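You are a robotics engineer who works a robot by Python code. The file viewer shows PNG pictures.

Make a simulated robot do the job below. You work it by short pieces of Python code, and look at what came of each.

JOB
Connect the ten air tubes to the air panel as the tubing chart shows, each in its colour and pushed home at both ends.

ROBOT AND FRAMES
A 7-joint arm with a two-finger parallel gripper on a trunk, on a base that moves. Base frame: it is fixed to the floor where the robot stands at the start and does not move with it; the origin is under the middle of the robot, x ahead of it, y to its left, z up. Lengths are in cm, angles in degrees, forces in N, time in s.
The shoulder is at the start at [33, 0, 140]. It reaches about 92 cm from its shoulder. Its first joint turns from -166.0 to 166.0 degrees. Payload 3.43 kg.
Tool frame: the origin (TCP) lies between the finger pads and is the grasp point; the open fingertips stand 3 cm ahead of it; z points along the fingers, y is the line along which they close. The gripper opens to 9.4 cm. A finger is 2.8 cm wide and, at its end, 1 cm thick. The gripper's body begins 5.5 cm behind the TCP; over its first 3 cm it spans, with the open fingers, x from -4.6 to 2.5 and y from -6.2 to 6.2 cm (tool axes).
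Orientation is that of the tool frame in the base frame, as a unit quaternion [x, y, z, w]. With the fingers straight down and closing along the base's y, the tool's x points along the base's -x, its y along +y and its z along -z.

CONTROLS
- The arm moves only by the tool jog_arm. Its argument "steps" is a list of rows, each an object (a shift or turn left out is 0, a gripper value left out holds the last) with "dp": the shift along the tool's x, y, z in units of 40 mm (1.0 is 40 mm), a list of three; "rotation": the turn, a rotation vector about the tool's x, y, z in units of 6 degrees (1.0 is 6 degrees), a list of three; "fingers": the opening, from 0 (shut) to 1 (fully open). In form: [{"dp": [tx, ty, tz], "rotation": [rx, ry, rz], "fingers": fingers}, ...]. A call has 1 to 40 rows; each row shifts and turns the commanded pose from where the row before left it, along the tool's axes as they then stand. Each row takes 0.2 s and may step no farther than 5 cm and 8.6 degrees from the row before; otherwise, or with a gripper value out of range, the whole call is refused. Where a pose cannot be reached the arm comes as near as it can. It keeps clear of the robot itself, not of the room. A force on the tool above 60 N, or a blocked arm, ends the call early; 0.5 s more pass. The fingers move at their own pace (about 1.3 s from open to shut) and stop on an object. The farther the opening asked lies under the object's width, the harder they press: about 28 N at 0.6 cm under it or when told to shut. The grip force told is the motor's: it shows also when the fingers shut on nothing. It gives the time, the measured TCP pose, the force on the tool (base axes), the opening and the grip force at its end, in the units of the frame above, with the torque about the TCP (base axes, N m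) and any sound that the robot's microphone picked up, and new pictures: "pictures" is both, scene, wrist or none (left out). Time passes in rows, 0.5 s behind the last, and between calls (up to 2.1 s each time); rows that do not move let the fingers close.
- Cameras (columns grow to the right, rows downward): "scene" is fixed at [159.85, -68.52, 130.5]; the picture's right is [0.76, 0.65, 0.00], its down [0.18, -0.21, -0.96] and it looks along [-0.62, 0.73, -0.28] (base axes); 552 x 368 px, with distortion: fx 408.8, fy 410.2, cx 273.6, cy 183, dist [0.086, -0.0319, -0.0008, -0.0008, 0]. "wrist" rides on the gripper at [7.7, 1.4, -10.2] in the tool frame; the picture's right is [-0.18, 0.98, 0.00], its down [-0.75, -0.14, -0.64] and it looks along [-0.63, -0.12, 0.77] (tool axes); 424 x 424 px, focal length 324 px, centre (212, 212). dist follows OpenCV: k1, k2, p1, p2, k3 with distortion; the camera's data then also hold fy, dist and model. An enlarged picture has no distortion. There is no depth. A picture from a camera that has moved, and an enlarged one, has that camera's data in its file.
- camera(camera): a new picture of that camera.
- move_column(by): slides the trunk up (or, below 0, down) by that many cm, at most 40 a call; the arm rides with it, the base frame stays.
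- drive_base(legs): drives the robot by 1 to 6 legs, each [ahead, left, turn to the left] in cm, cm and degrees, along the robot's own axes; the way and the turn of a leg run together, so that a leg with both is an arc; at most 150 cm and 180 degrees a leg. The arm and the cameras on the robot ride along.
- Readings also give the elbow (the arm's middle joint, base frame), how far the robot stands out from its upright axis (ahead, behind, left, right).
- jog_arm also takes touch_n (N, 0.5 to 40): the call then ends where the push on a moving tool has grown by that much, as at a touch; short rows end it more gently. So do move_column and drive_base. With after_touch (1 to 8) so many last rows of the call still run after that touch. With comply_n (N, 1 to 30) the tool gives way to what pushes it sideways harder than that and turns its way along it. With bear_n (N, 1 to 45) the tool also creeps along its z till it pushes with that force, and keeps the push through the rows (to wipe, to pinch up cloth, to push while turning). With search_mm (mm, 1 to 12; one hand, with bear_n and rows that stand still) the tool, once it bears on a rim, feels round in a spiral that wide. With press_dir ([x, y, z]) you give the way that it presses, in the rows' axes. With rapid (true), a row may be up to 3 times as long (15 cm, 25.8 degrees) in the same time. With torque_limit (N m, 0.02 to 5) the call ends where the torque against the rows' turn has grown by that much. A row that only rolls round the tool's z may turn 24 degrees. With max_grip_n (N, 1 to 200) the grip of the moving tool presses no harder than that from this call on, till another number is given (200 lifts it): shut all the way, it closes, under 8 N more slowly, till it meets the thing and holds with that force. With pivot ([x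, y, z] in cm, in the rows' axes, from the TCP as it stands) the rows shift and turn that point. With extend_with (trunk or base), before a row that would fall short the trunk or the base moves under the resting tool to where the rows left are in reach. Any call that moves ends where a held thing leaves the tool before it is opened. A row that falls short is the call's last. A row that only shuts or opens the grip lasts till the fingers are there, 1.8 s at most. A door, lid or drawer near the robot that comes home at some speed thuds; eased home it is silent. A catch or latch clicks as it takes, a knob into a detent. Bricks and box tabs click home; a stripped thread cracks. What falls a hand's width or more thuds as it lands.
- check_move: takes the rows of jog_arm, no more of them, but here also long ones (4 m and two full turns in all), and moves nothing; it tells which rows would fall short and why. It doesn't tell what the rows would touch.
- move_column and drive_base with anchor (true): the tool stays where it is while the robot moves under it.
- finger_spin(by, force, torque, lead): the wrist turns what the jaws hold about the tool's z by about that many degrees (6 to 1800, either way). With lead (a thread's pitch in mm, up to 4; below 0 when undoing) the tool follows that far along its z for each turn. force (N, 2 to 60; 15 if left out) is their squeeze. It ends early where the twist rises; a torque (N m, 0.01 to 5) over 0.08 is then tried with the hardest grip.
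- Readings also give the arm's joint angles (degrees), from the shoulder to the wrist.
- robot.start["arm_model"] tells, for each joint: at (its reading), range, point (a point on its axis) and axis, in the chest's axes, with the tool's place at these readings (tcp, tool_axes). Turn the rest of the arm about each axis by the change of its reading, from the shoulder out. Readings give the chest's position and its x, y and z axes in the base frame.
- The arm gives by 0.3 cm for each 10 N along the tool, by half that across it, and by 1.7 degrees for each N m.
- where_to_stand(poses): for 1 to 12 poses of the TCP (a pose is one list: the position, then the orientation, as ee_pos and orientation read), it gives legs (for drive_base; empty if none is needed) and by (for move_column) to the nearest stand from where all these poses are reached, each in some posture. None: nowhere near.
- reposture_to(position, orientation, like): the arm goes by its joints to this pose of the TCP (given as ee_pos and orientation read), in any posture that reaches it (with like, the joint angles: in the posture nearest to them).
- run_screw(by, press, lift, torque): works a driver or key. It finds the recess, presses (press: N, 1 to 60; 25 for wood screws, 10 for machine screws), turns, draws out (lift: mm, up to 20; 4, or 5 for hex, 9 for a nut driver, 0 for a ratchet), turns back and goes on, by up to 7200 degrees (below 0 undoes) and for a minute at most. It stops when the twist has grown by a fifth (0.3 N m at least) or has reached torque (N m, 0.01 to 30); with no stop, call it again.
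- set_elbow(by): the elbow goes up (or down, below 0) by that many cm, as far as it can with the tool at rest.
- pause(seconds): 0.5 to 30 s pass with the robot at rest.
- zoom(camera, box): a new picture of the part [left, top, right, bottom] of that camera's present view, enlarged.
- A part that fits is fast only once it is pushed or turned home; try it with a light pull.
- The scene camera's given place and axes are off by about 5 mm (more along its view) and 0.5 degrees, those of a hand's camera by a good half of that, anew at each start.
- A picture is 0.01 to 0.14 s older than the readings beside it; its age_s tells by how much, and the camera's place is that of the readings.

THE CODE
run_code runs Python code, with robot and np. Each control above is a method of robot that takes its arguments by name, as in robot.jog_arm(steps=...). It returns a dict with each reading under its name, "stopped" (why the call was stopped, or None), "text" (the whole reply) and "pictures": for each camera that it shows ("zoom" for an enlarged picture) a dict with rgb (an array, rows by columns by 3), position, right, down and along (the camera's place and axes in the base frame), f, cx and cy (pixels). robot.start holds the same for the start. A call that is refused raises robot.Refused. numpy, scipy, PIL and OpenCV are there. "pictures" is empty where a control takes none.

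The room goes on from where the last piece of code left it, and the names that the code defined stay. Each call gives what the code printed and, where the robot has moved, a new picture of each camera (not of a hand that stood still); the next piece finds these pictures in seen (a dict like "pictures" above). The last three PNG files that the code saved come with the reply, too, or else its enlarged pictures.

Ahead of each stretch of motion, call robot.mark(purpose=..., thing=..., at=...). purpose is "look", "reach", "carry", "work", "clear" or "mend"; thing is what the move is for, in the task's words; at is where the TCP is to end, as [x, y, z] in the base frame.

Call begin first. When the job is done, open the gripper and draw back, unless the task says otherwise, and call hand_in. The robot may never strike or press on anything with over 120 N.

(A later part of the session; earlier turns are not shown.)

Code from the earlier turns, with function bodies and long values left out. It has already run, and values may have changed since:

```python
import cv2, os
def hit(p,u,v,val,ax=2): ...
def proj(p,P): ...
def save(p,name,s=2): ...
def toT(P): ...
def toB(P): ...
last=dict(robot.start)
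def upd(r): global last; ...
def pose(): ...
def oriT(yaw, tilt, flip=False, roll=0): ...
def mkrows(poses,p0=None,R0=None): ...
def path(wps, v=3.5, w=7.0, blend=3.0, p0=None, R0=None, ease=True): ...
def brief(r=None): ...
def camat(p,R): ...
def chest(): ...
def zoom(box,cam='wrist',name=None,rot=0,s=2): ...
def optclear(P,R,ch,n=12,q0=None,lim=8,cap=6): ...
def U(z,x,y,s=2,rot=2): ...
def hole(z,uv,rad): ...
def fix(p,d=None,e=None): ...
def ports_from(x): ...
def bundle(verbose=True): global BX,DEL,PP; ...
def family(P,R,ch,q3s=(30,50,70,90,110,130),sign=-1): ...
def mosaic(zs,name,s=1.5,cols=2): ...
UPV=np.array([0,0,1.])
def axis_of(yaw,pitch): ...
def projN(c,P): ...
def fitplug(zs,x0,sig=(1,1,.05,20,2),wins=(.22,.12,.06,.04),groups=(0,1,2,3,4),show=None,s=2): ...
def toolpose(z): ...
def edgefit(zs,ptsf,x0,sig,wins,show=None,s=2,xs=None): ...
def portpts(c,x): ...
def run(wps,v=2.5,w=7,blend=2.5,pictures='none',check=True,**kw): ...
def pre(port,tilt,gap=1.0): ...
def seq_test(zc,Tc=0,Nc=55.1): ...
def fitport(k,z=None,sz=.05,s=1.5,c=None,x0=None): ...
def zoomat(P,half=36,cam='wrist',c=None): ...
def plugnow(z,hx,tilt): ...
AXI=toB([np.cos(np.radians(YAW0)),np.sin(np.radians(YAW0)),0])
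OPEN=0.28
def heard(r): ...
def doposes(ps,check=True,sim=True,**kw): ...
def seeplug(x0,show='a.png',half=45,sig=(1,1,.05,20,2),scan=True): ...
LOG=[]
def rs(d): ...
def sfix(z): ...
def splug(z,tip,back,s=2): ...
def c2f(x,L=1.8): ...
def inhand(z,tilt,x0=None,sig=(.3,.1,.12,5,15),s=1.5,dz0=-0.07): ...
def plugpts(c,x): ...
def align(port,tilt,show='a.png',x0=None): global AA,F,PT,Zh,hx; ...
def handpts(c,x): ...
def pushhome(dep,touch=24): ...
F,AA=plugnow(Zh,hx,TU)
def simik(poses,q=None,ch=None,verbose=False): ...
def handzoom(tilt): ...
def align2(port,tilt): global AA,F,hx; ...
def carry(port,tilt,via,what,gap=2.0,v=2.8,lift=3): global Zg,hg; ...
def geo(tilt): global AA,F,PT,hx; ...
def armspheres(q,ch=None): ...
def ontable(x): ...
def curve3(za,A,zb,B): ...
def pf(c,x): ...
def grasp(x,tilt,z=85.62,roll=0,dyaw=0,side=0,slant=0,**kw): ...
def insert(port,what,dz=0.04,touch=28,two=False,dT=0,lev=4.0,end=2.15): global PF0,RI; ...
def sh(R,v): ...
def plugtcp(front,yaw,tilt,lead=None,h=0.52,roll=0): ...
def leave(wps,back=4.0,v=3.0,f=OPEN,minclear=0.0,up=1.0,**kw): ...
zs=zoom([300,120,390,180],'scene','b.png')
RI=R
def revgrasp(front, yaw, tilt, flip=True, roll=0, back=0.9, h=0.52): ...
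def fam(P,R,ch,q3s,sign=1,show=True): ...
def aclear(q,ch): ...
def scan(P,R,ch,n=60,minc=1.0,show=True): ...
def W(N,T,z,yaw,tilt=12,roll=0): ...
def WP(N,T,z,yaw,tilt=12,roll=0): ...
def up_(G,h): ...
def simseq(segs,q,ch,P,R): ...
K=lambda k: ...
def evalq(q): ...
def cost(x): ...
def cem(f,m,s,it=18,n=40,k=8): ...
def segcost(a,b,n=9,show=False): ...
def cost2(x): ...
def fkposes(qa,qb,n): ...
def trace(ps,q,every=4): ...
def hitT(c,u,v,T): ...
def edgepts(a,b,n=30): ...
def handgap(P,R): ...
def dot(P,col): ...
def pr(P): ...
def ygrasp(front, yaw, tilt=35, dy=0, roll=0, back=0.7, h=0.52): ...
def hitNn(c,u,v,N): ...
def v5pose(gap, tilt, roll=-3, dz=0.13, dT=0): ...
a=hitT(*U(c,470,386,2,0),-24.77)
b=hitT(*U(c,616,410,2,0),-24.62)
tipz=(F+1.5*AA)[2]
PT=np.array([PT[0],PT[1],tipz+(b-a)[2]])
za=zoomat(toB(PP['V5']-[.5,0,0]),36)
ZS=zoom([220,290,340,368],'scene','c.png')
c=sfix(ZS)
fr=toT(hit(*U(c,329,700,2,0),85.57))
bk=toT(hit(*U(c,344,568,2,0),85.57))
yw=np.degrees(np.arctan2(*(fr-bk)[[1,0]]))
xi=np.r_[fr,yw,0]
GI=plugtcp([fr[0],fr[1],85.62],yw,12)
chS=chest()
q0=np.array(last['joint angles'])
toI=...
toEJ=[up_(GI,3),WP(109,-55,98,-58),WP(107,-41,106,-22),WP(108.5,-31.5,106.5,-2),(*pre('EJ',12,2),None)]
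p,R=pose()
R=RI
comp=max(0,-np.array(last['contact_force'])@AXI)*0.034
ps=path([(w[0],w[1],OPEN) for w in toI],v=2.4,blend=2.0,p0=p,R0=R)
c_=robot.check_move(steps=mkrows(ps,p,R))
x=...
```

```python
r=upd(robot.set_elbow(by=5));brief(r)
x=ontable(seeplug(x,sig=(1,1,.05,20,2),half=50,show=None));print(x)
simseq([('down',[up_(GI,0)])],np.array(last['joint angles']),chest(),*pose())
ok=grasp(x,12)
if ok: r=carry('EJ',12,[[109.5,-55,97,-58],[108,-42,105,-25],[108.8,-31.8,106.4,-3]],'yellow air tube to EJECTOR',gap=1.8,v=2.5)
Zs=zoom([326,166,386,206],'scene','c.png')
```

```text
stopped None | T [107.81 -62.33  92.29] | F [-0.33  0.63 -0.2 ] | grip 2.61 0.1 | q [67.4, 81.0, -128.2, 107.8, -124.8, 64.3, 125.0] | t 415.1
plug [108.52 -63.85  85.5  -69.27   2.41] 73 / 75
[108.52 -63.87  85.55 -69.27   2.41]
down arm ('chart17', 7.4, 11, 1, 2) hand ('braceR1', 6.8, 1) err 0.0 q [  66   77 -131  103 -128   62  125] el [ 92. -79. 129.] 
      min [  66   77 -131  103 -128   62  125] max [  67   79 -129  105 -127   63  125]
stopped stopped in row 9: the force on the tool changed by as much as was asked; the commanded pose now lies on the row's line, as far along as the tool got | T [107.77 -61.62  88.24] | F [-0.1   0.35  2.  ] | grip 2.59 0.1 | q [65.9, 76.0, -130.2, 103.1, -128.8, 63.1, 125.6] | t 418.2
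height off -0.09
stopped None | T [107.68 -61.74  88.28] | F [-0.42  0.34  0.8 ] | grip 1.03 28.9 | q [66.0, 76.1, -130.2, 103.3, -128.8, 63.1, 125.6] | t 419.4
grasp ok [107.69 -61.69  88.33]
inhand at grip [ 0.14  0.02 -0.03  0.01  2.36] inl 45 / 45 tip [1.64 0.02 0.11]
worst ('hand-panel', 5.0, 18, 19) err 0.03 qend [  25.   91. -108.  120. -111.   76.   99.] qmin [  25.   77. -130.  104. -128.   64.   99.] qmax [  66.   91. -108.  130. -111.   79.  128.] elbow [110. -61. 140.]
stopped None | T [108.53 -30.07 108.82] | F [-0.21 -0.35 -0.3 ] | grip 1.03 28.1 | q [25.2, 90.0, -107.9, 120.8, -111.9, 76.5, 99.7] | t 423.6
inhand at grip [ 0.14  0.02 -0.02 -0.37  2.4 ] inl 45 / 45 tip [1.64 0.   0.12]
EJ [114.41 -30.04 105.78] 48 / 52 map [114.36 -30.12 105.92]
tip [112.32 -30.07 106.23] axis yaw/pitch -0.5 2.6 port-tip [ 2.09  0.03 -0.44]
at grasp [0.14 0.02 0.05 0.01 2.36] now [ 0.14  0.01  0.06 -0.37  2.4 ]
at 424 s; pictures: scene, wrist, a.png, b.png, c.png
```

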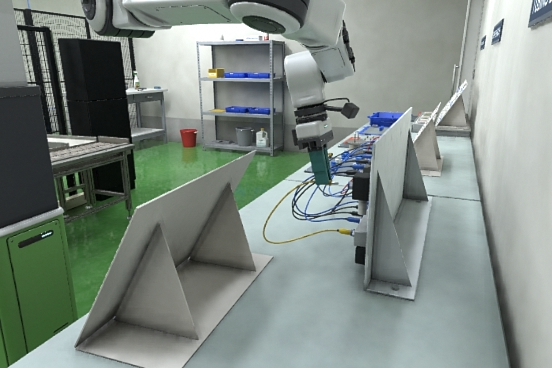

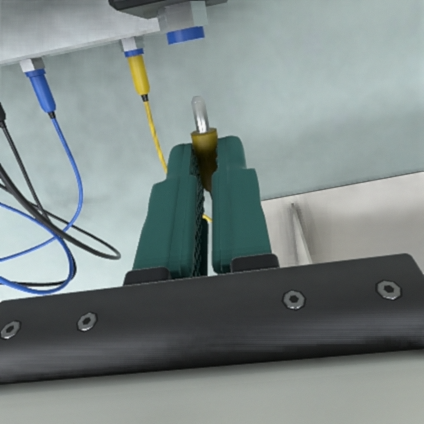

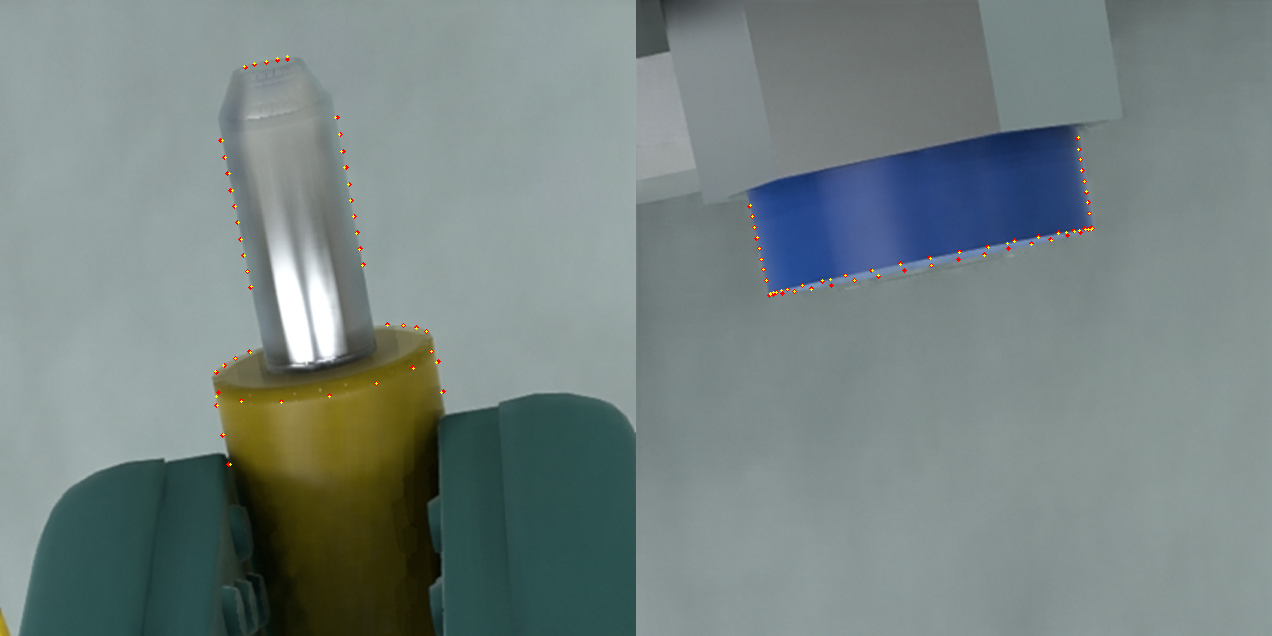

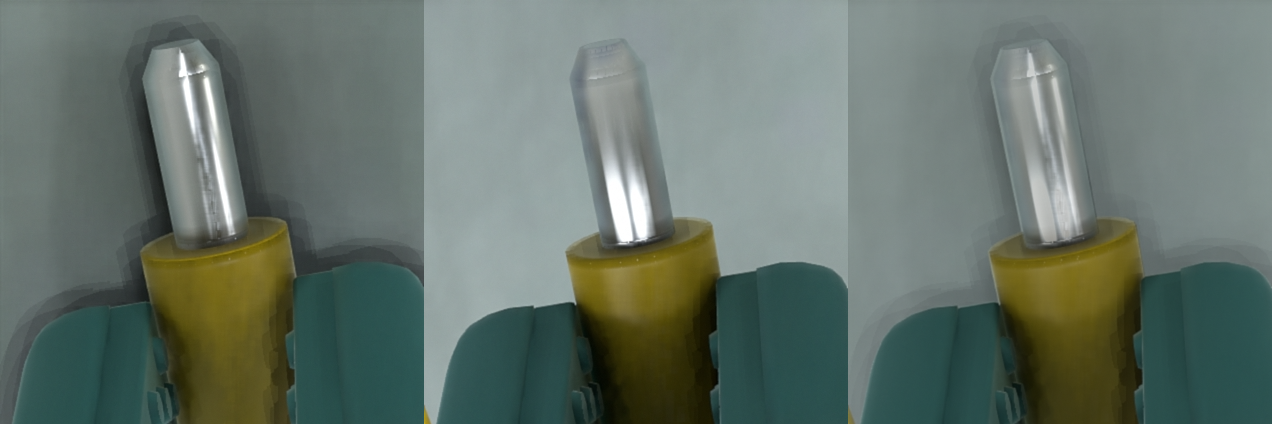

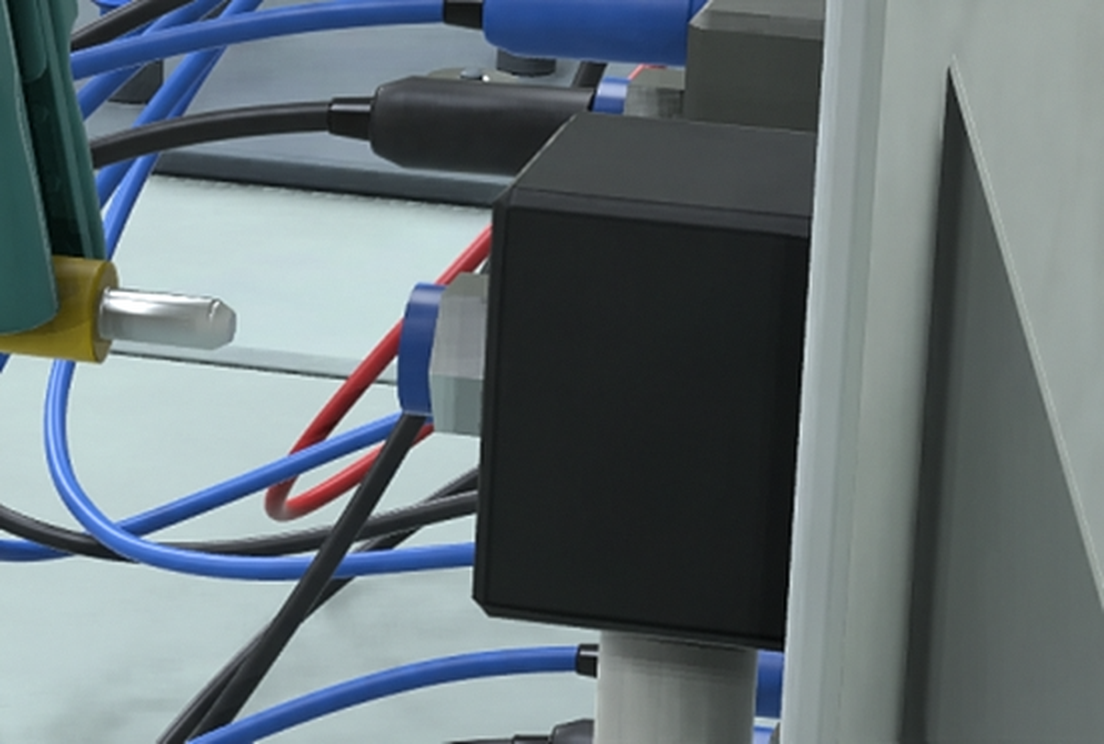

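```python
geo(12);c=sfix(Zs)
a=hitT(*U(c,232,323,2,0),-30.07);b=hitT(*U(c,410,348,2,0),-30.04);print(a,b,b-a)
tipz=(F+1.5*AA)[2];PT=np.array([PT[0],PT[1],tipz+(b-a)[2]])
ok=insert('EJ','yellow air tube into EJECTOR',dz=0)
za=zoomat(toB(PP['EJ']-[.5,0,0]),36);save(za['rgb'],'a.png',1)
Zs=zoom([326,166,386,206],'scene','c.png')
```

```text
port-tip [ 2.09  0.03 -0.14]
[112.2  -30.07 106.15] [114.29 -30.04 106.07] [ 2.08  0.03 -0.08]
stopped None | T [112.11 -30.06 108.84] | F [-13.69  -4.95   4.4 ] | grip 1.03 28.3 | q [25.7, 90.2, -107.4, 114.1, -109.2, 74.7, 92.5] | t 426.7
EJ ['heard: snap'] depth 1.5 [ 1.5  -0.01  0.1 ] M [-0.2, 0.15, -0.14]
at 427 s; pictures: scene, wrist, a.png, c.png
```

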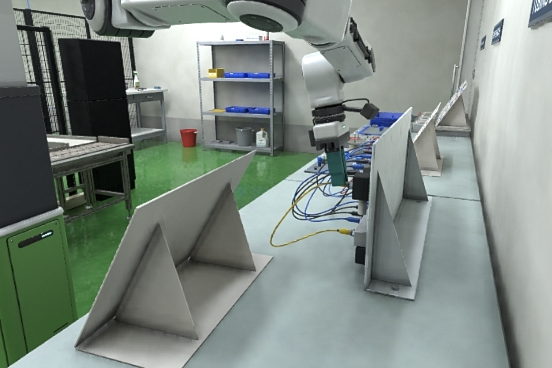

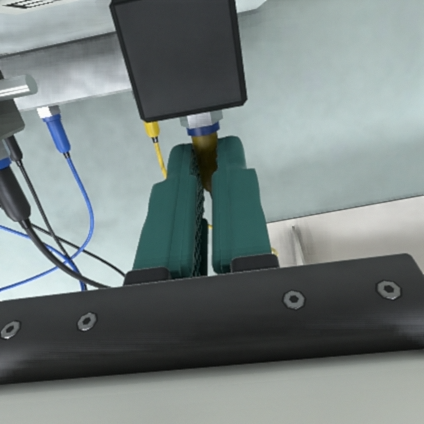

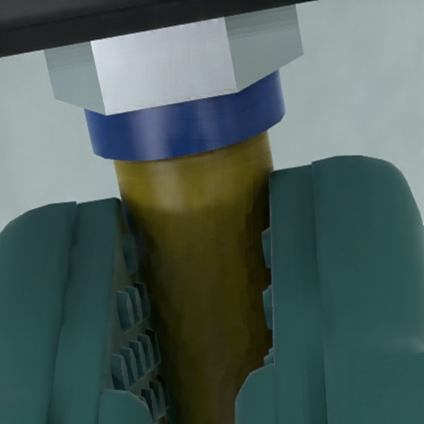

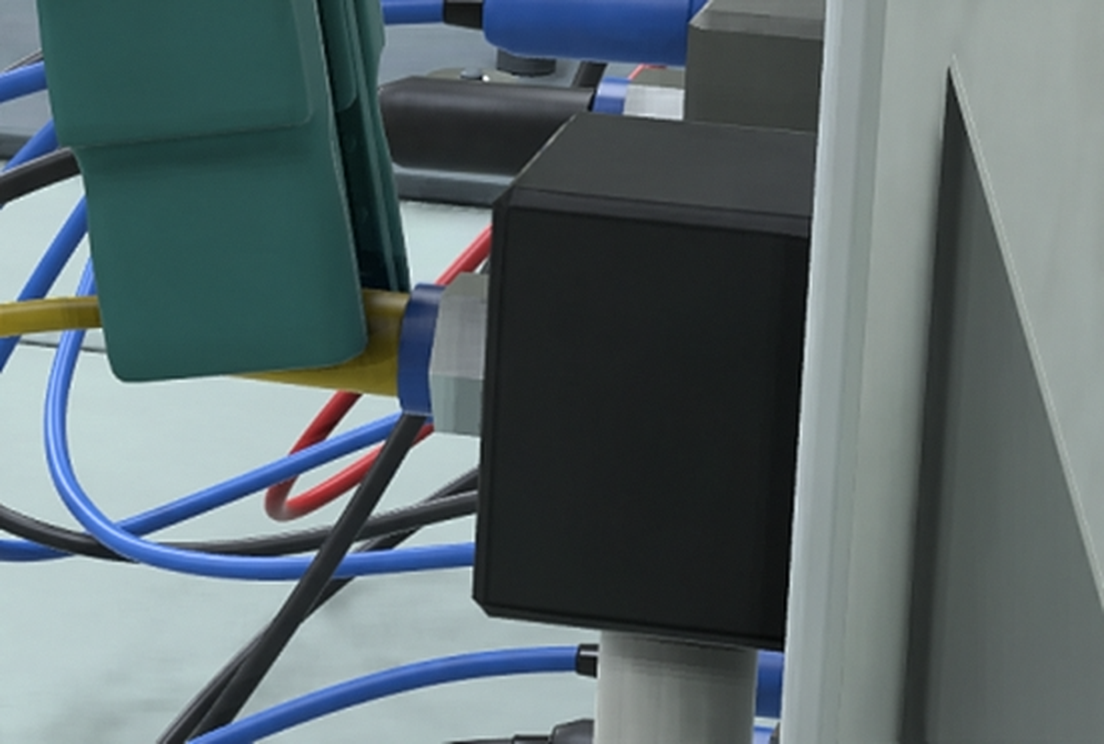

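```python
Rv=oriT(0,17,True,22);Pv=toB([114.2,-16,141])-Rv.apply([7.7,1.4,-10.2]);print(toT(Pv))
cv_=fix(camat(Pv,Rv));print({k:np.round(proj(cv_,toB(PP[k]))).tolist() for k in ('SUP','P','CF','4B','V5','EJ')})
robot.mark(purpose='clear',thing='yellow air tube at EJECTOR',at=Pv.tolist())
r=leave([(toB([109.5,-26,119]),oriT(0,14,True,8),1.0),(Pv,Rv,1.0)],back=4,up=1.5,v=3,minclear=1.5)
za=zoom([0,30,212,180],'wrist','a.png');zb=zoom([212,0,424,150],'wrist','b.png')
zoom([250,130,400,280],'scene','c.png')
```

```text
[109.82 -10.2  130.39]
{'SUP': [34.0, 111.0], 'P': [114.0, 96.0], 'CF': [431.0, 39.0], '4B': [382.0, 47.0], 'V5': [467.0, 31.0], 'EJ': [609.0, 6.0]}
worst ('hand-panel', 8.5, 0, 11) err 0.01 qend [  8. 101. -83. 107. -99.  76. 105.] qmin [   8.   95. -101.  107. -104.   76.   94.] qmax [ 27. 101. -83. 121. -99.  77. 105.] elbow [112. -50. 148.]
stopped None | T [110.13 -10.2  130.18] | F [-0.59 -0.55  0.  ] | grip 9.39 0.1 | q [8.1, 101.8, -83.1, 106.7, -97.8, 75.3, 105.0] | t 430.9
at 431 s; pictures: scene, wrist, a.png, b.png, c.png
```

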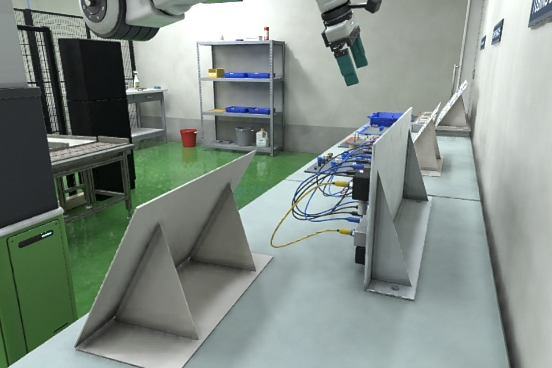

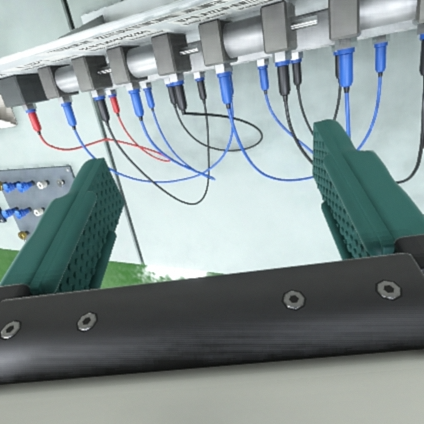

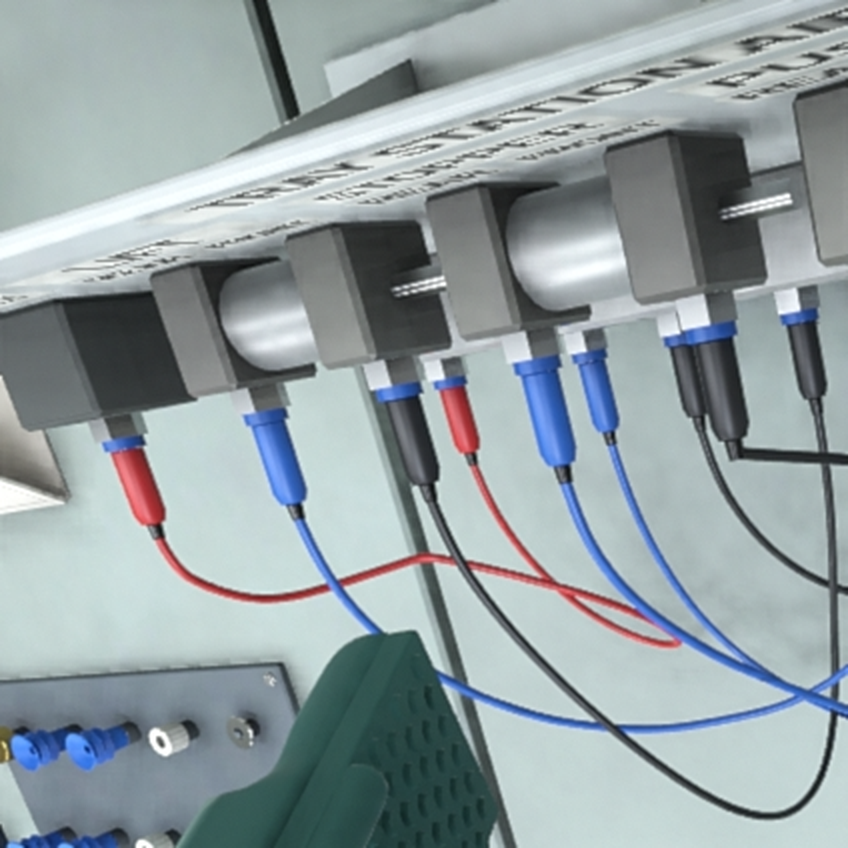

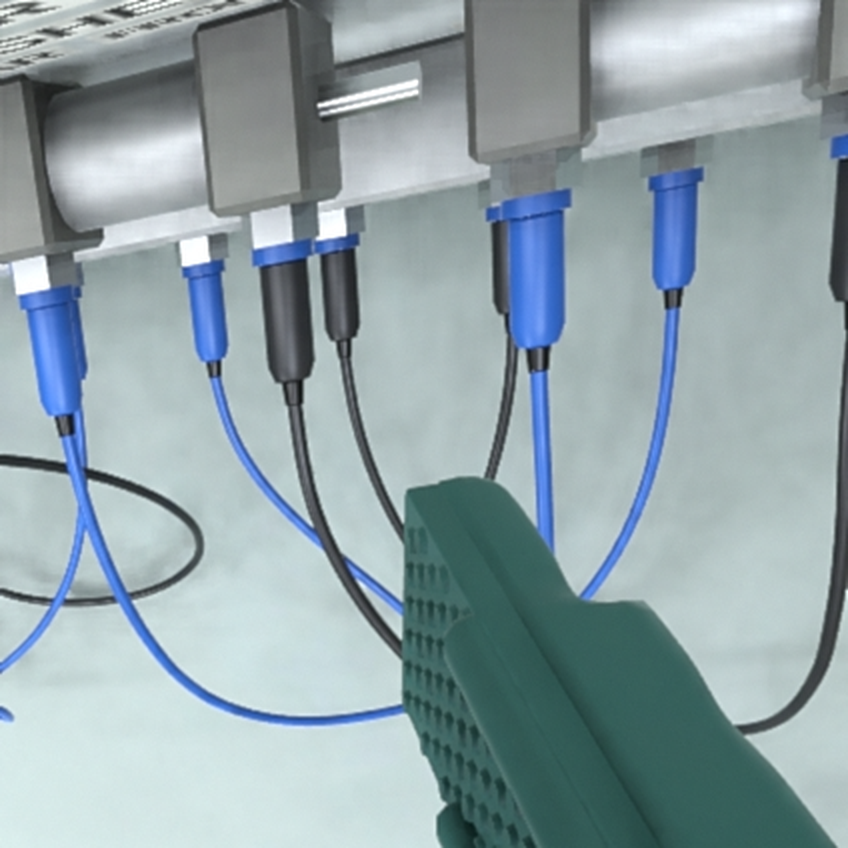

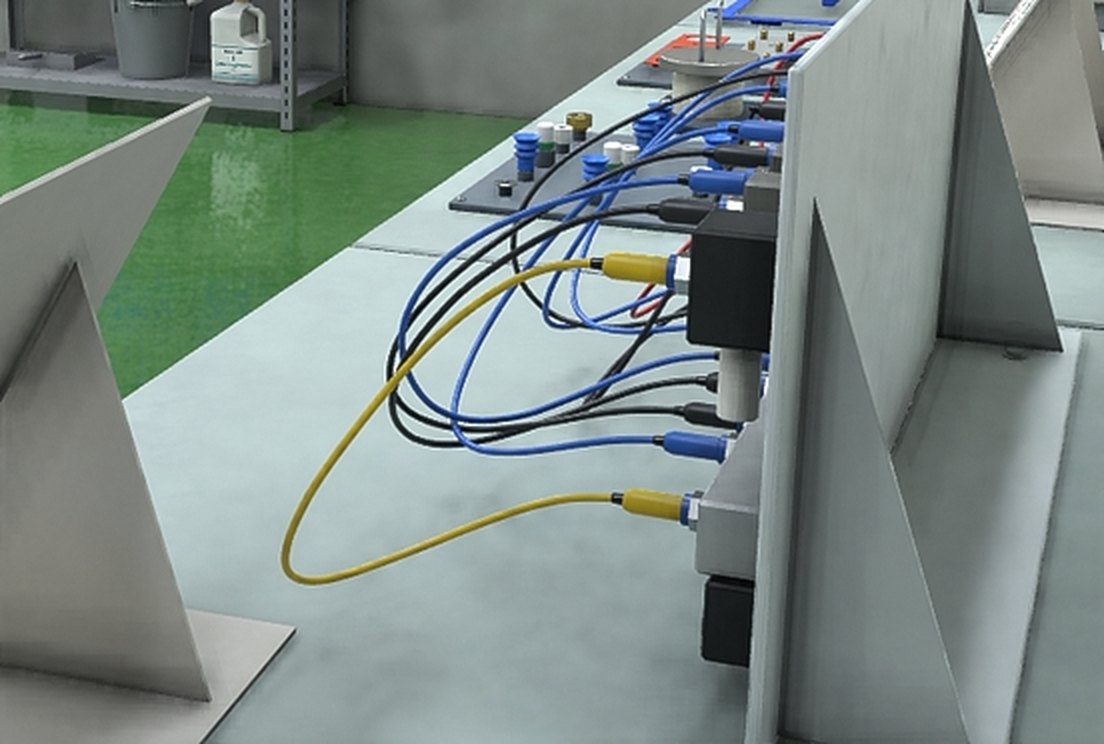

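```python
tiles=[]
for k in ['SUP','LR','LF','SR','SF','PR','PF','CR','CF','EJ','P','1A','1B','2A','2B','3A','3B','4A','4B','V5']:
    P_=toB(PP[k]+[-.1,0,.13])
    if k in('EJ','V5'):
        z=zoomat(P_,16,'scene');cc=sfix(z)
    else:
        z=zoomat(P_,35);cc=fix(z)
    u,v=proj(cc,P_);d=np.linalg.norm(P_-np.array(z['position']));h=1.5*z['f']/d
    M_=np.float32([[130/h,0,130-u*130/h],[0,130/h,130-v*130/h]]);t=cv2.warpAffine(z['rgb'],M_,(260,260),flags=cv2.INTER_CUBIC)
    cv2.putText(t,k,(4,252),0,.8,(255,0,255),2);tiles.append(t)
save(np.vstack([np.hstack(tiles[0:5]),np.hstack(tiles[5:10])]),'a.png',1)
save(np.vstack([np.hstack(tiles[10:15]),np.hstack(tiles[15:20])]),'b.png',1)
zoom([150,85,230,165],'wrist','c.png');print(LOG)
```

```text
[('1A', True, np.float64(1.57)), ('2A', True, np.float64(1.55)), ('2B', True, np.float64(1.62)), ('P', True, 1.39), ('SUP', True, 1.4), ('LR', True, np.float64(1.52)), ('LF', True, np.float64(1.55)), ('SF', True, np.float64(1.57)), ('SR', True, np.float64(1.46)), ('4A', True, np.float64(1.54)), ('3B', True, np.float64(1.56)), ('4B', True, np.float64(1.31)), ('3A', True, np.float64(1.57)), ('CR', True, np.float64(1.33)), ('PR', True, np.float64(1.53)), ('PF', True, np.float64(1.4)), ('CF', True, np.float64(1.56)), ('V5', True, np.float64(1.64)), ('EJ', True, np.float64(1.5))]
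at 431 s; pictures: a.png, b.png, c.png
```

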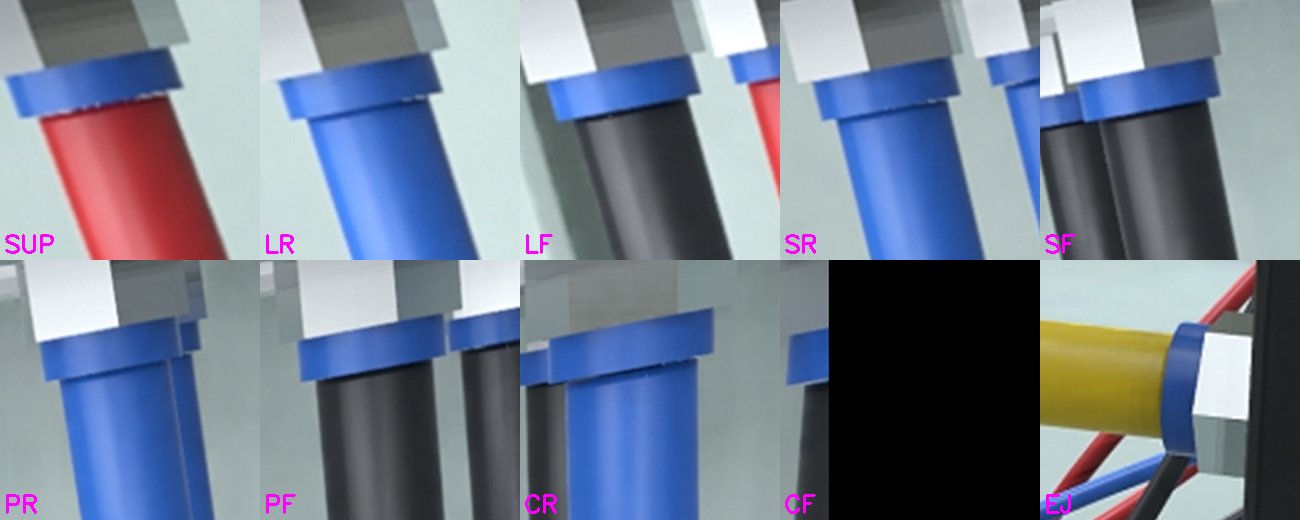

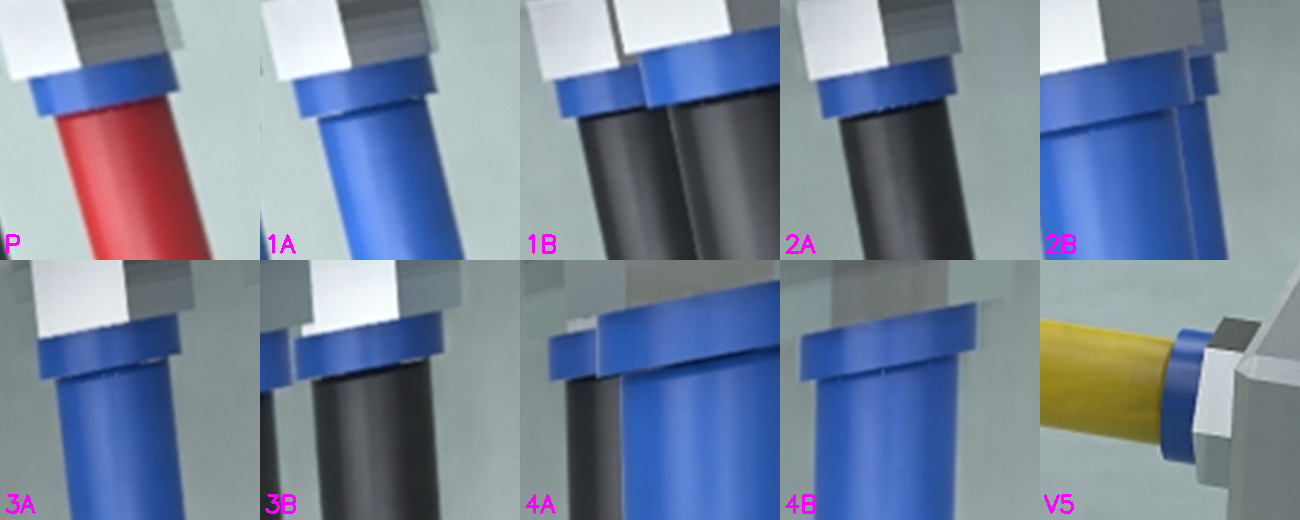

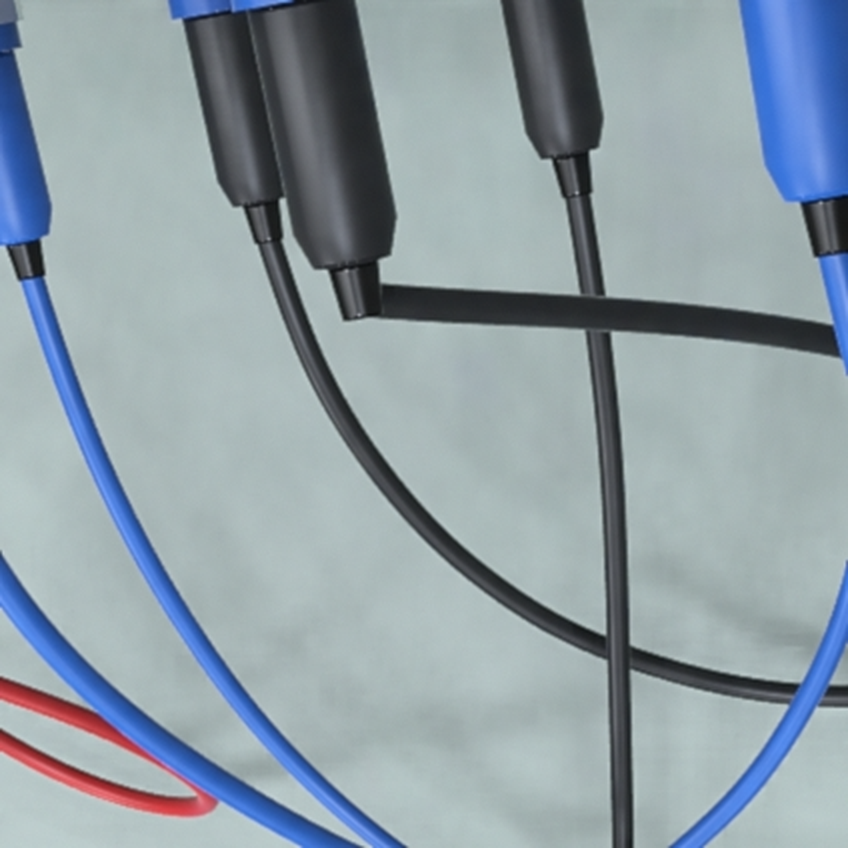

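```python
Zk=zoom([165,85,275,195],'wrist','a.png')
Zr=zoom([25,110,175,190],'wrist','b.png')
Zk2=zoom([335,140,380,215],'scene','c.png')
```

```text
at 431 s; pictures: a.png, b.png, c.png
```

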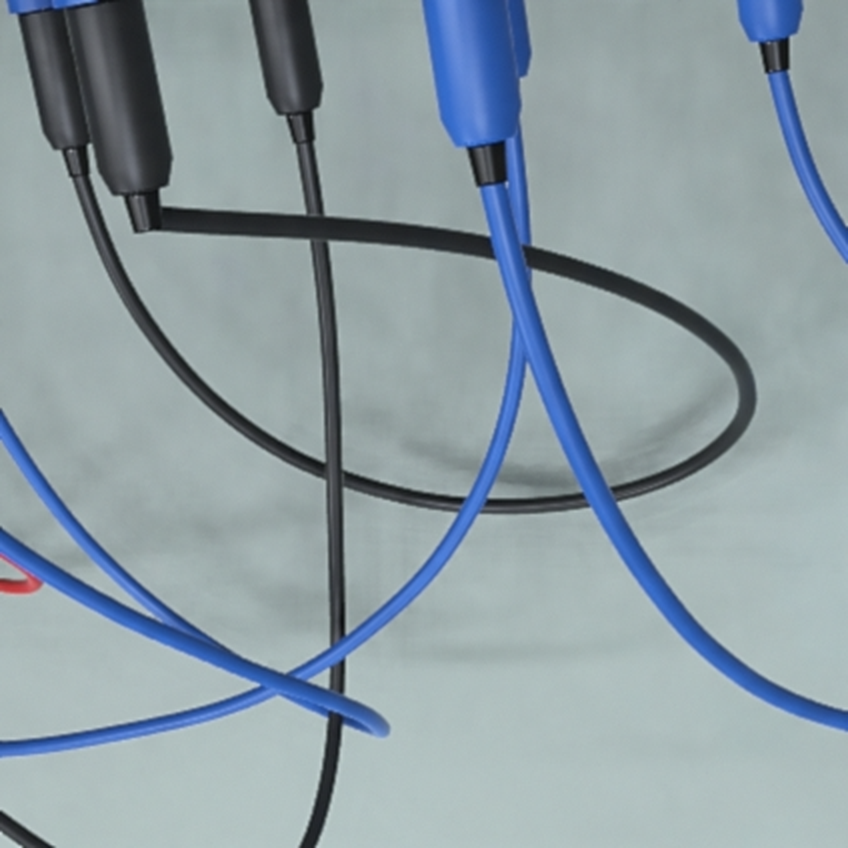

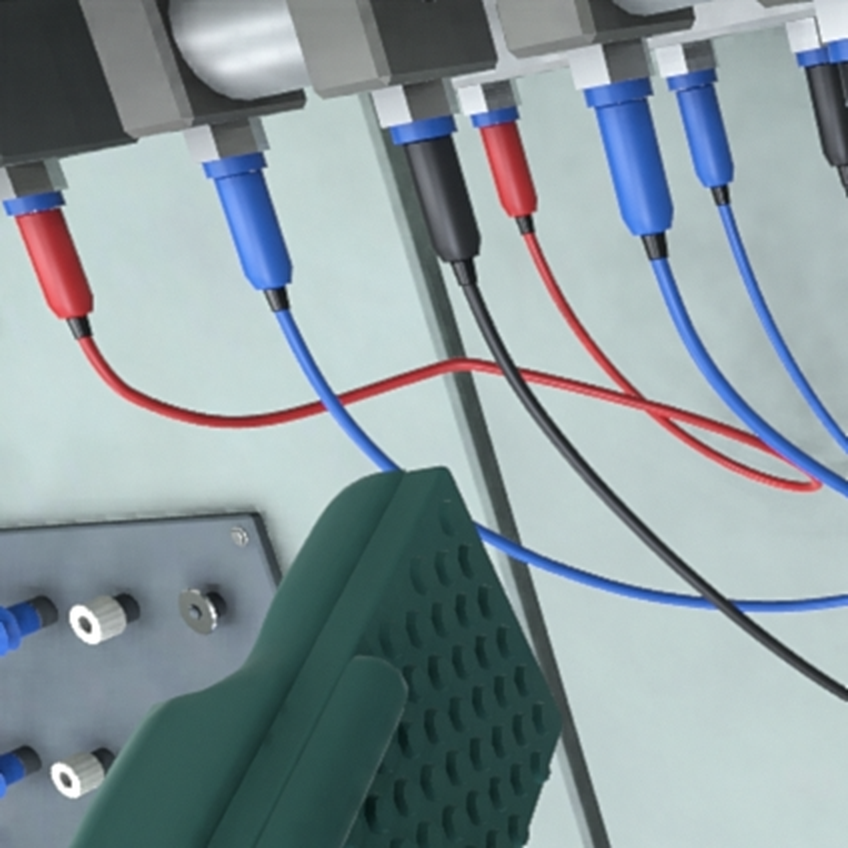

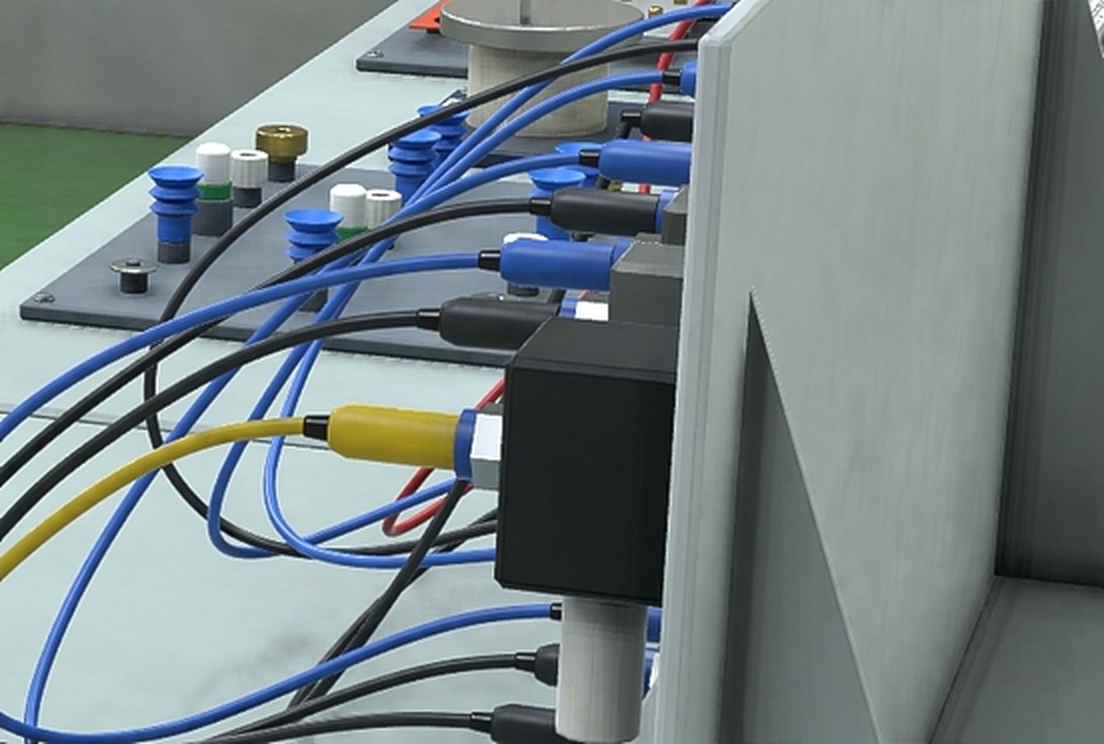

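```python
cw=fix(Zk);cs=sfix(zs)
poly=np.array([(803,398),(780,455),(757,512),(735,570),(712,622),(690,660)],float)
pl=np.vstack([np.linspace(poly[i],poly[i+1],40) for i in range(len(poly)-1)])
for (u,v) in [(150,217),(220,222),(300,226),(380,232),(460,243),(540,260)]:
    o=np.array(cw['position']);d=np.array(cw['along'])+np.array(cw['right'])*(u/2-cw['cx'])/cw['f']+np.array(cw['down'])*(v/2-cw['cy'])/cw['f']
    best=min(((np.linalg.norm(pl-np.array(proj(cs,o+d*t))*2,axis=1).min(),t) for t in np.arange(35,55,.1)))
    # depth also from the tube's width
    print((u,v),toT(o+d*best[1]).round(1),round(best[0],1))
print([np.round(np.array(proj(cw,toB(P_)))*2) for P_ in ([111,4.5,106.05],[111,-1.3,106.05])])
g=cv2.cvtColor(cv2.resize(Zk['rgb'],None,fx=2,fy=2,interpolation=cv2.INTER_CUBIC),cv2.COLOR_RGB2GRAY).astype(float)
for u in (180,240,280,380,440,560,620):
    col=g[190:330,u];w=np.clip((col.max()-col)/(col.max()-np.percentile(col,6)),0,1);w[w<.25]=0;print(u,round(w.sum(),1))
```

```text
(150, 217) [111.5   4.5 106.2] 3.2
(220, 222) [111.2   3.8 105.2] 0.3
(300, 226) [110.8   3.1 103.9] 0.4
(380, 232) [110.4   2.5 102.3] 0.5
(460, 243) [109.9   1.8 100.8] 0.6
(540, 260) [109.4   0.5 100.6] 20.5
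[array([161., 248.]), array([503., 201.])]
180 23.7
240 23.2
280 22.8
380 22.3
440 21.7
560 20.8
620 21.0
at 431 s; pictures: none, as the robot has not moved
```

Request:
hand_in()

```text
Handed in.
```

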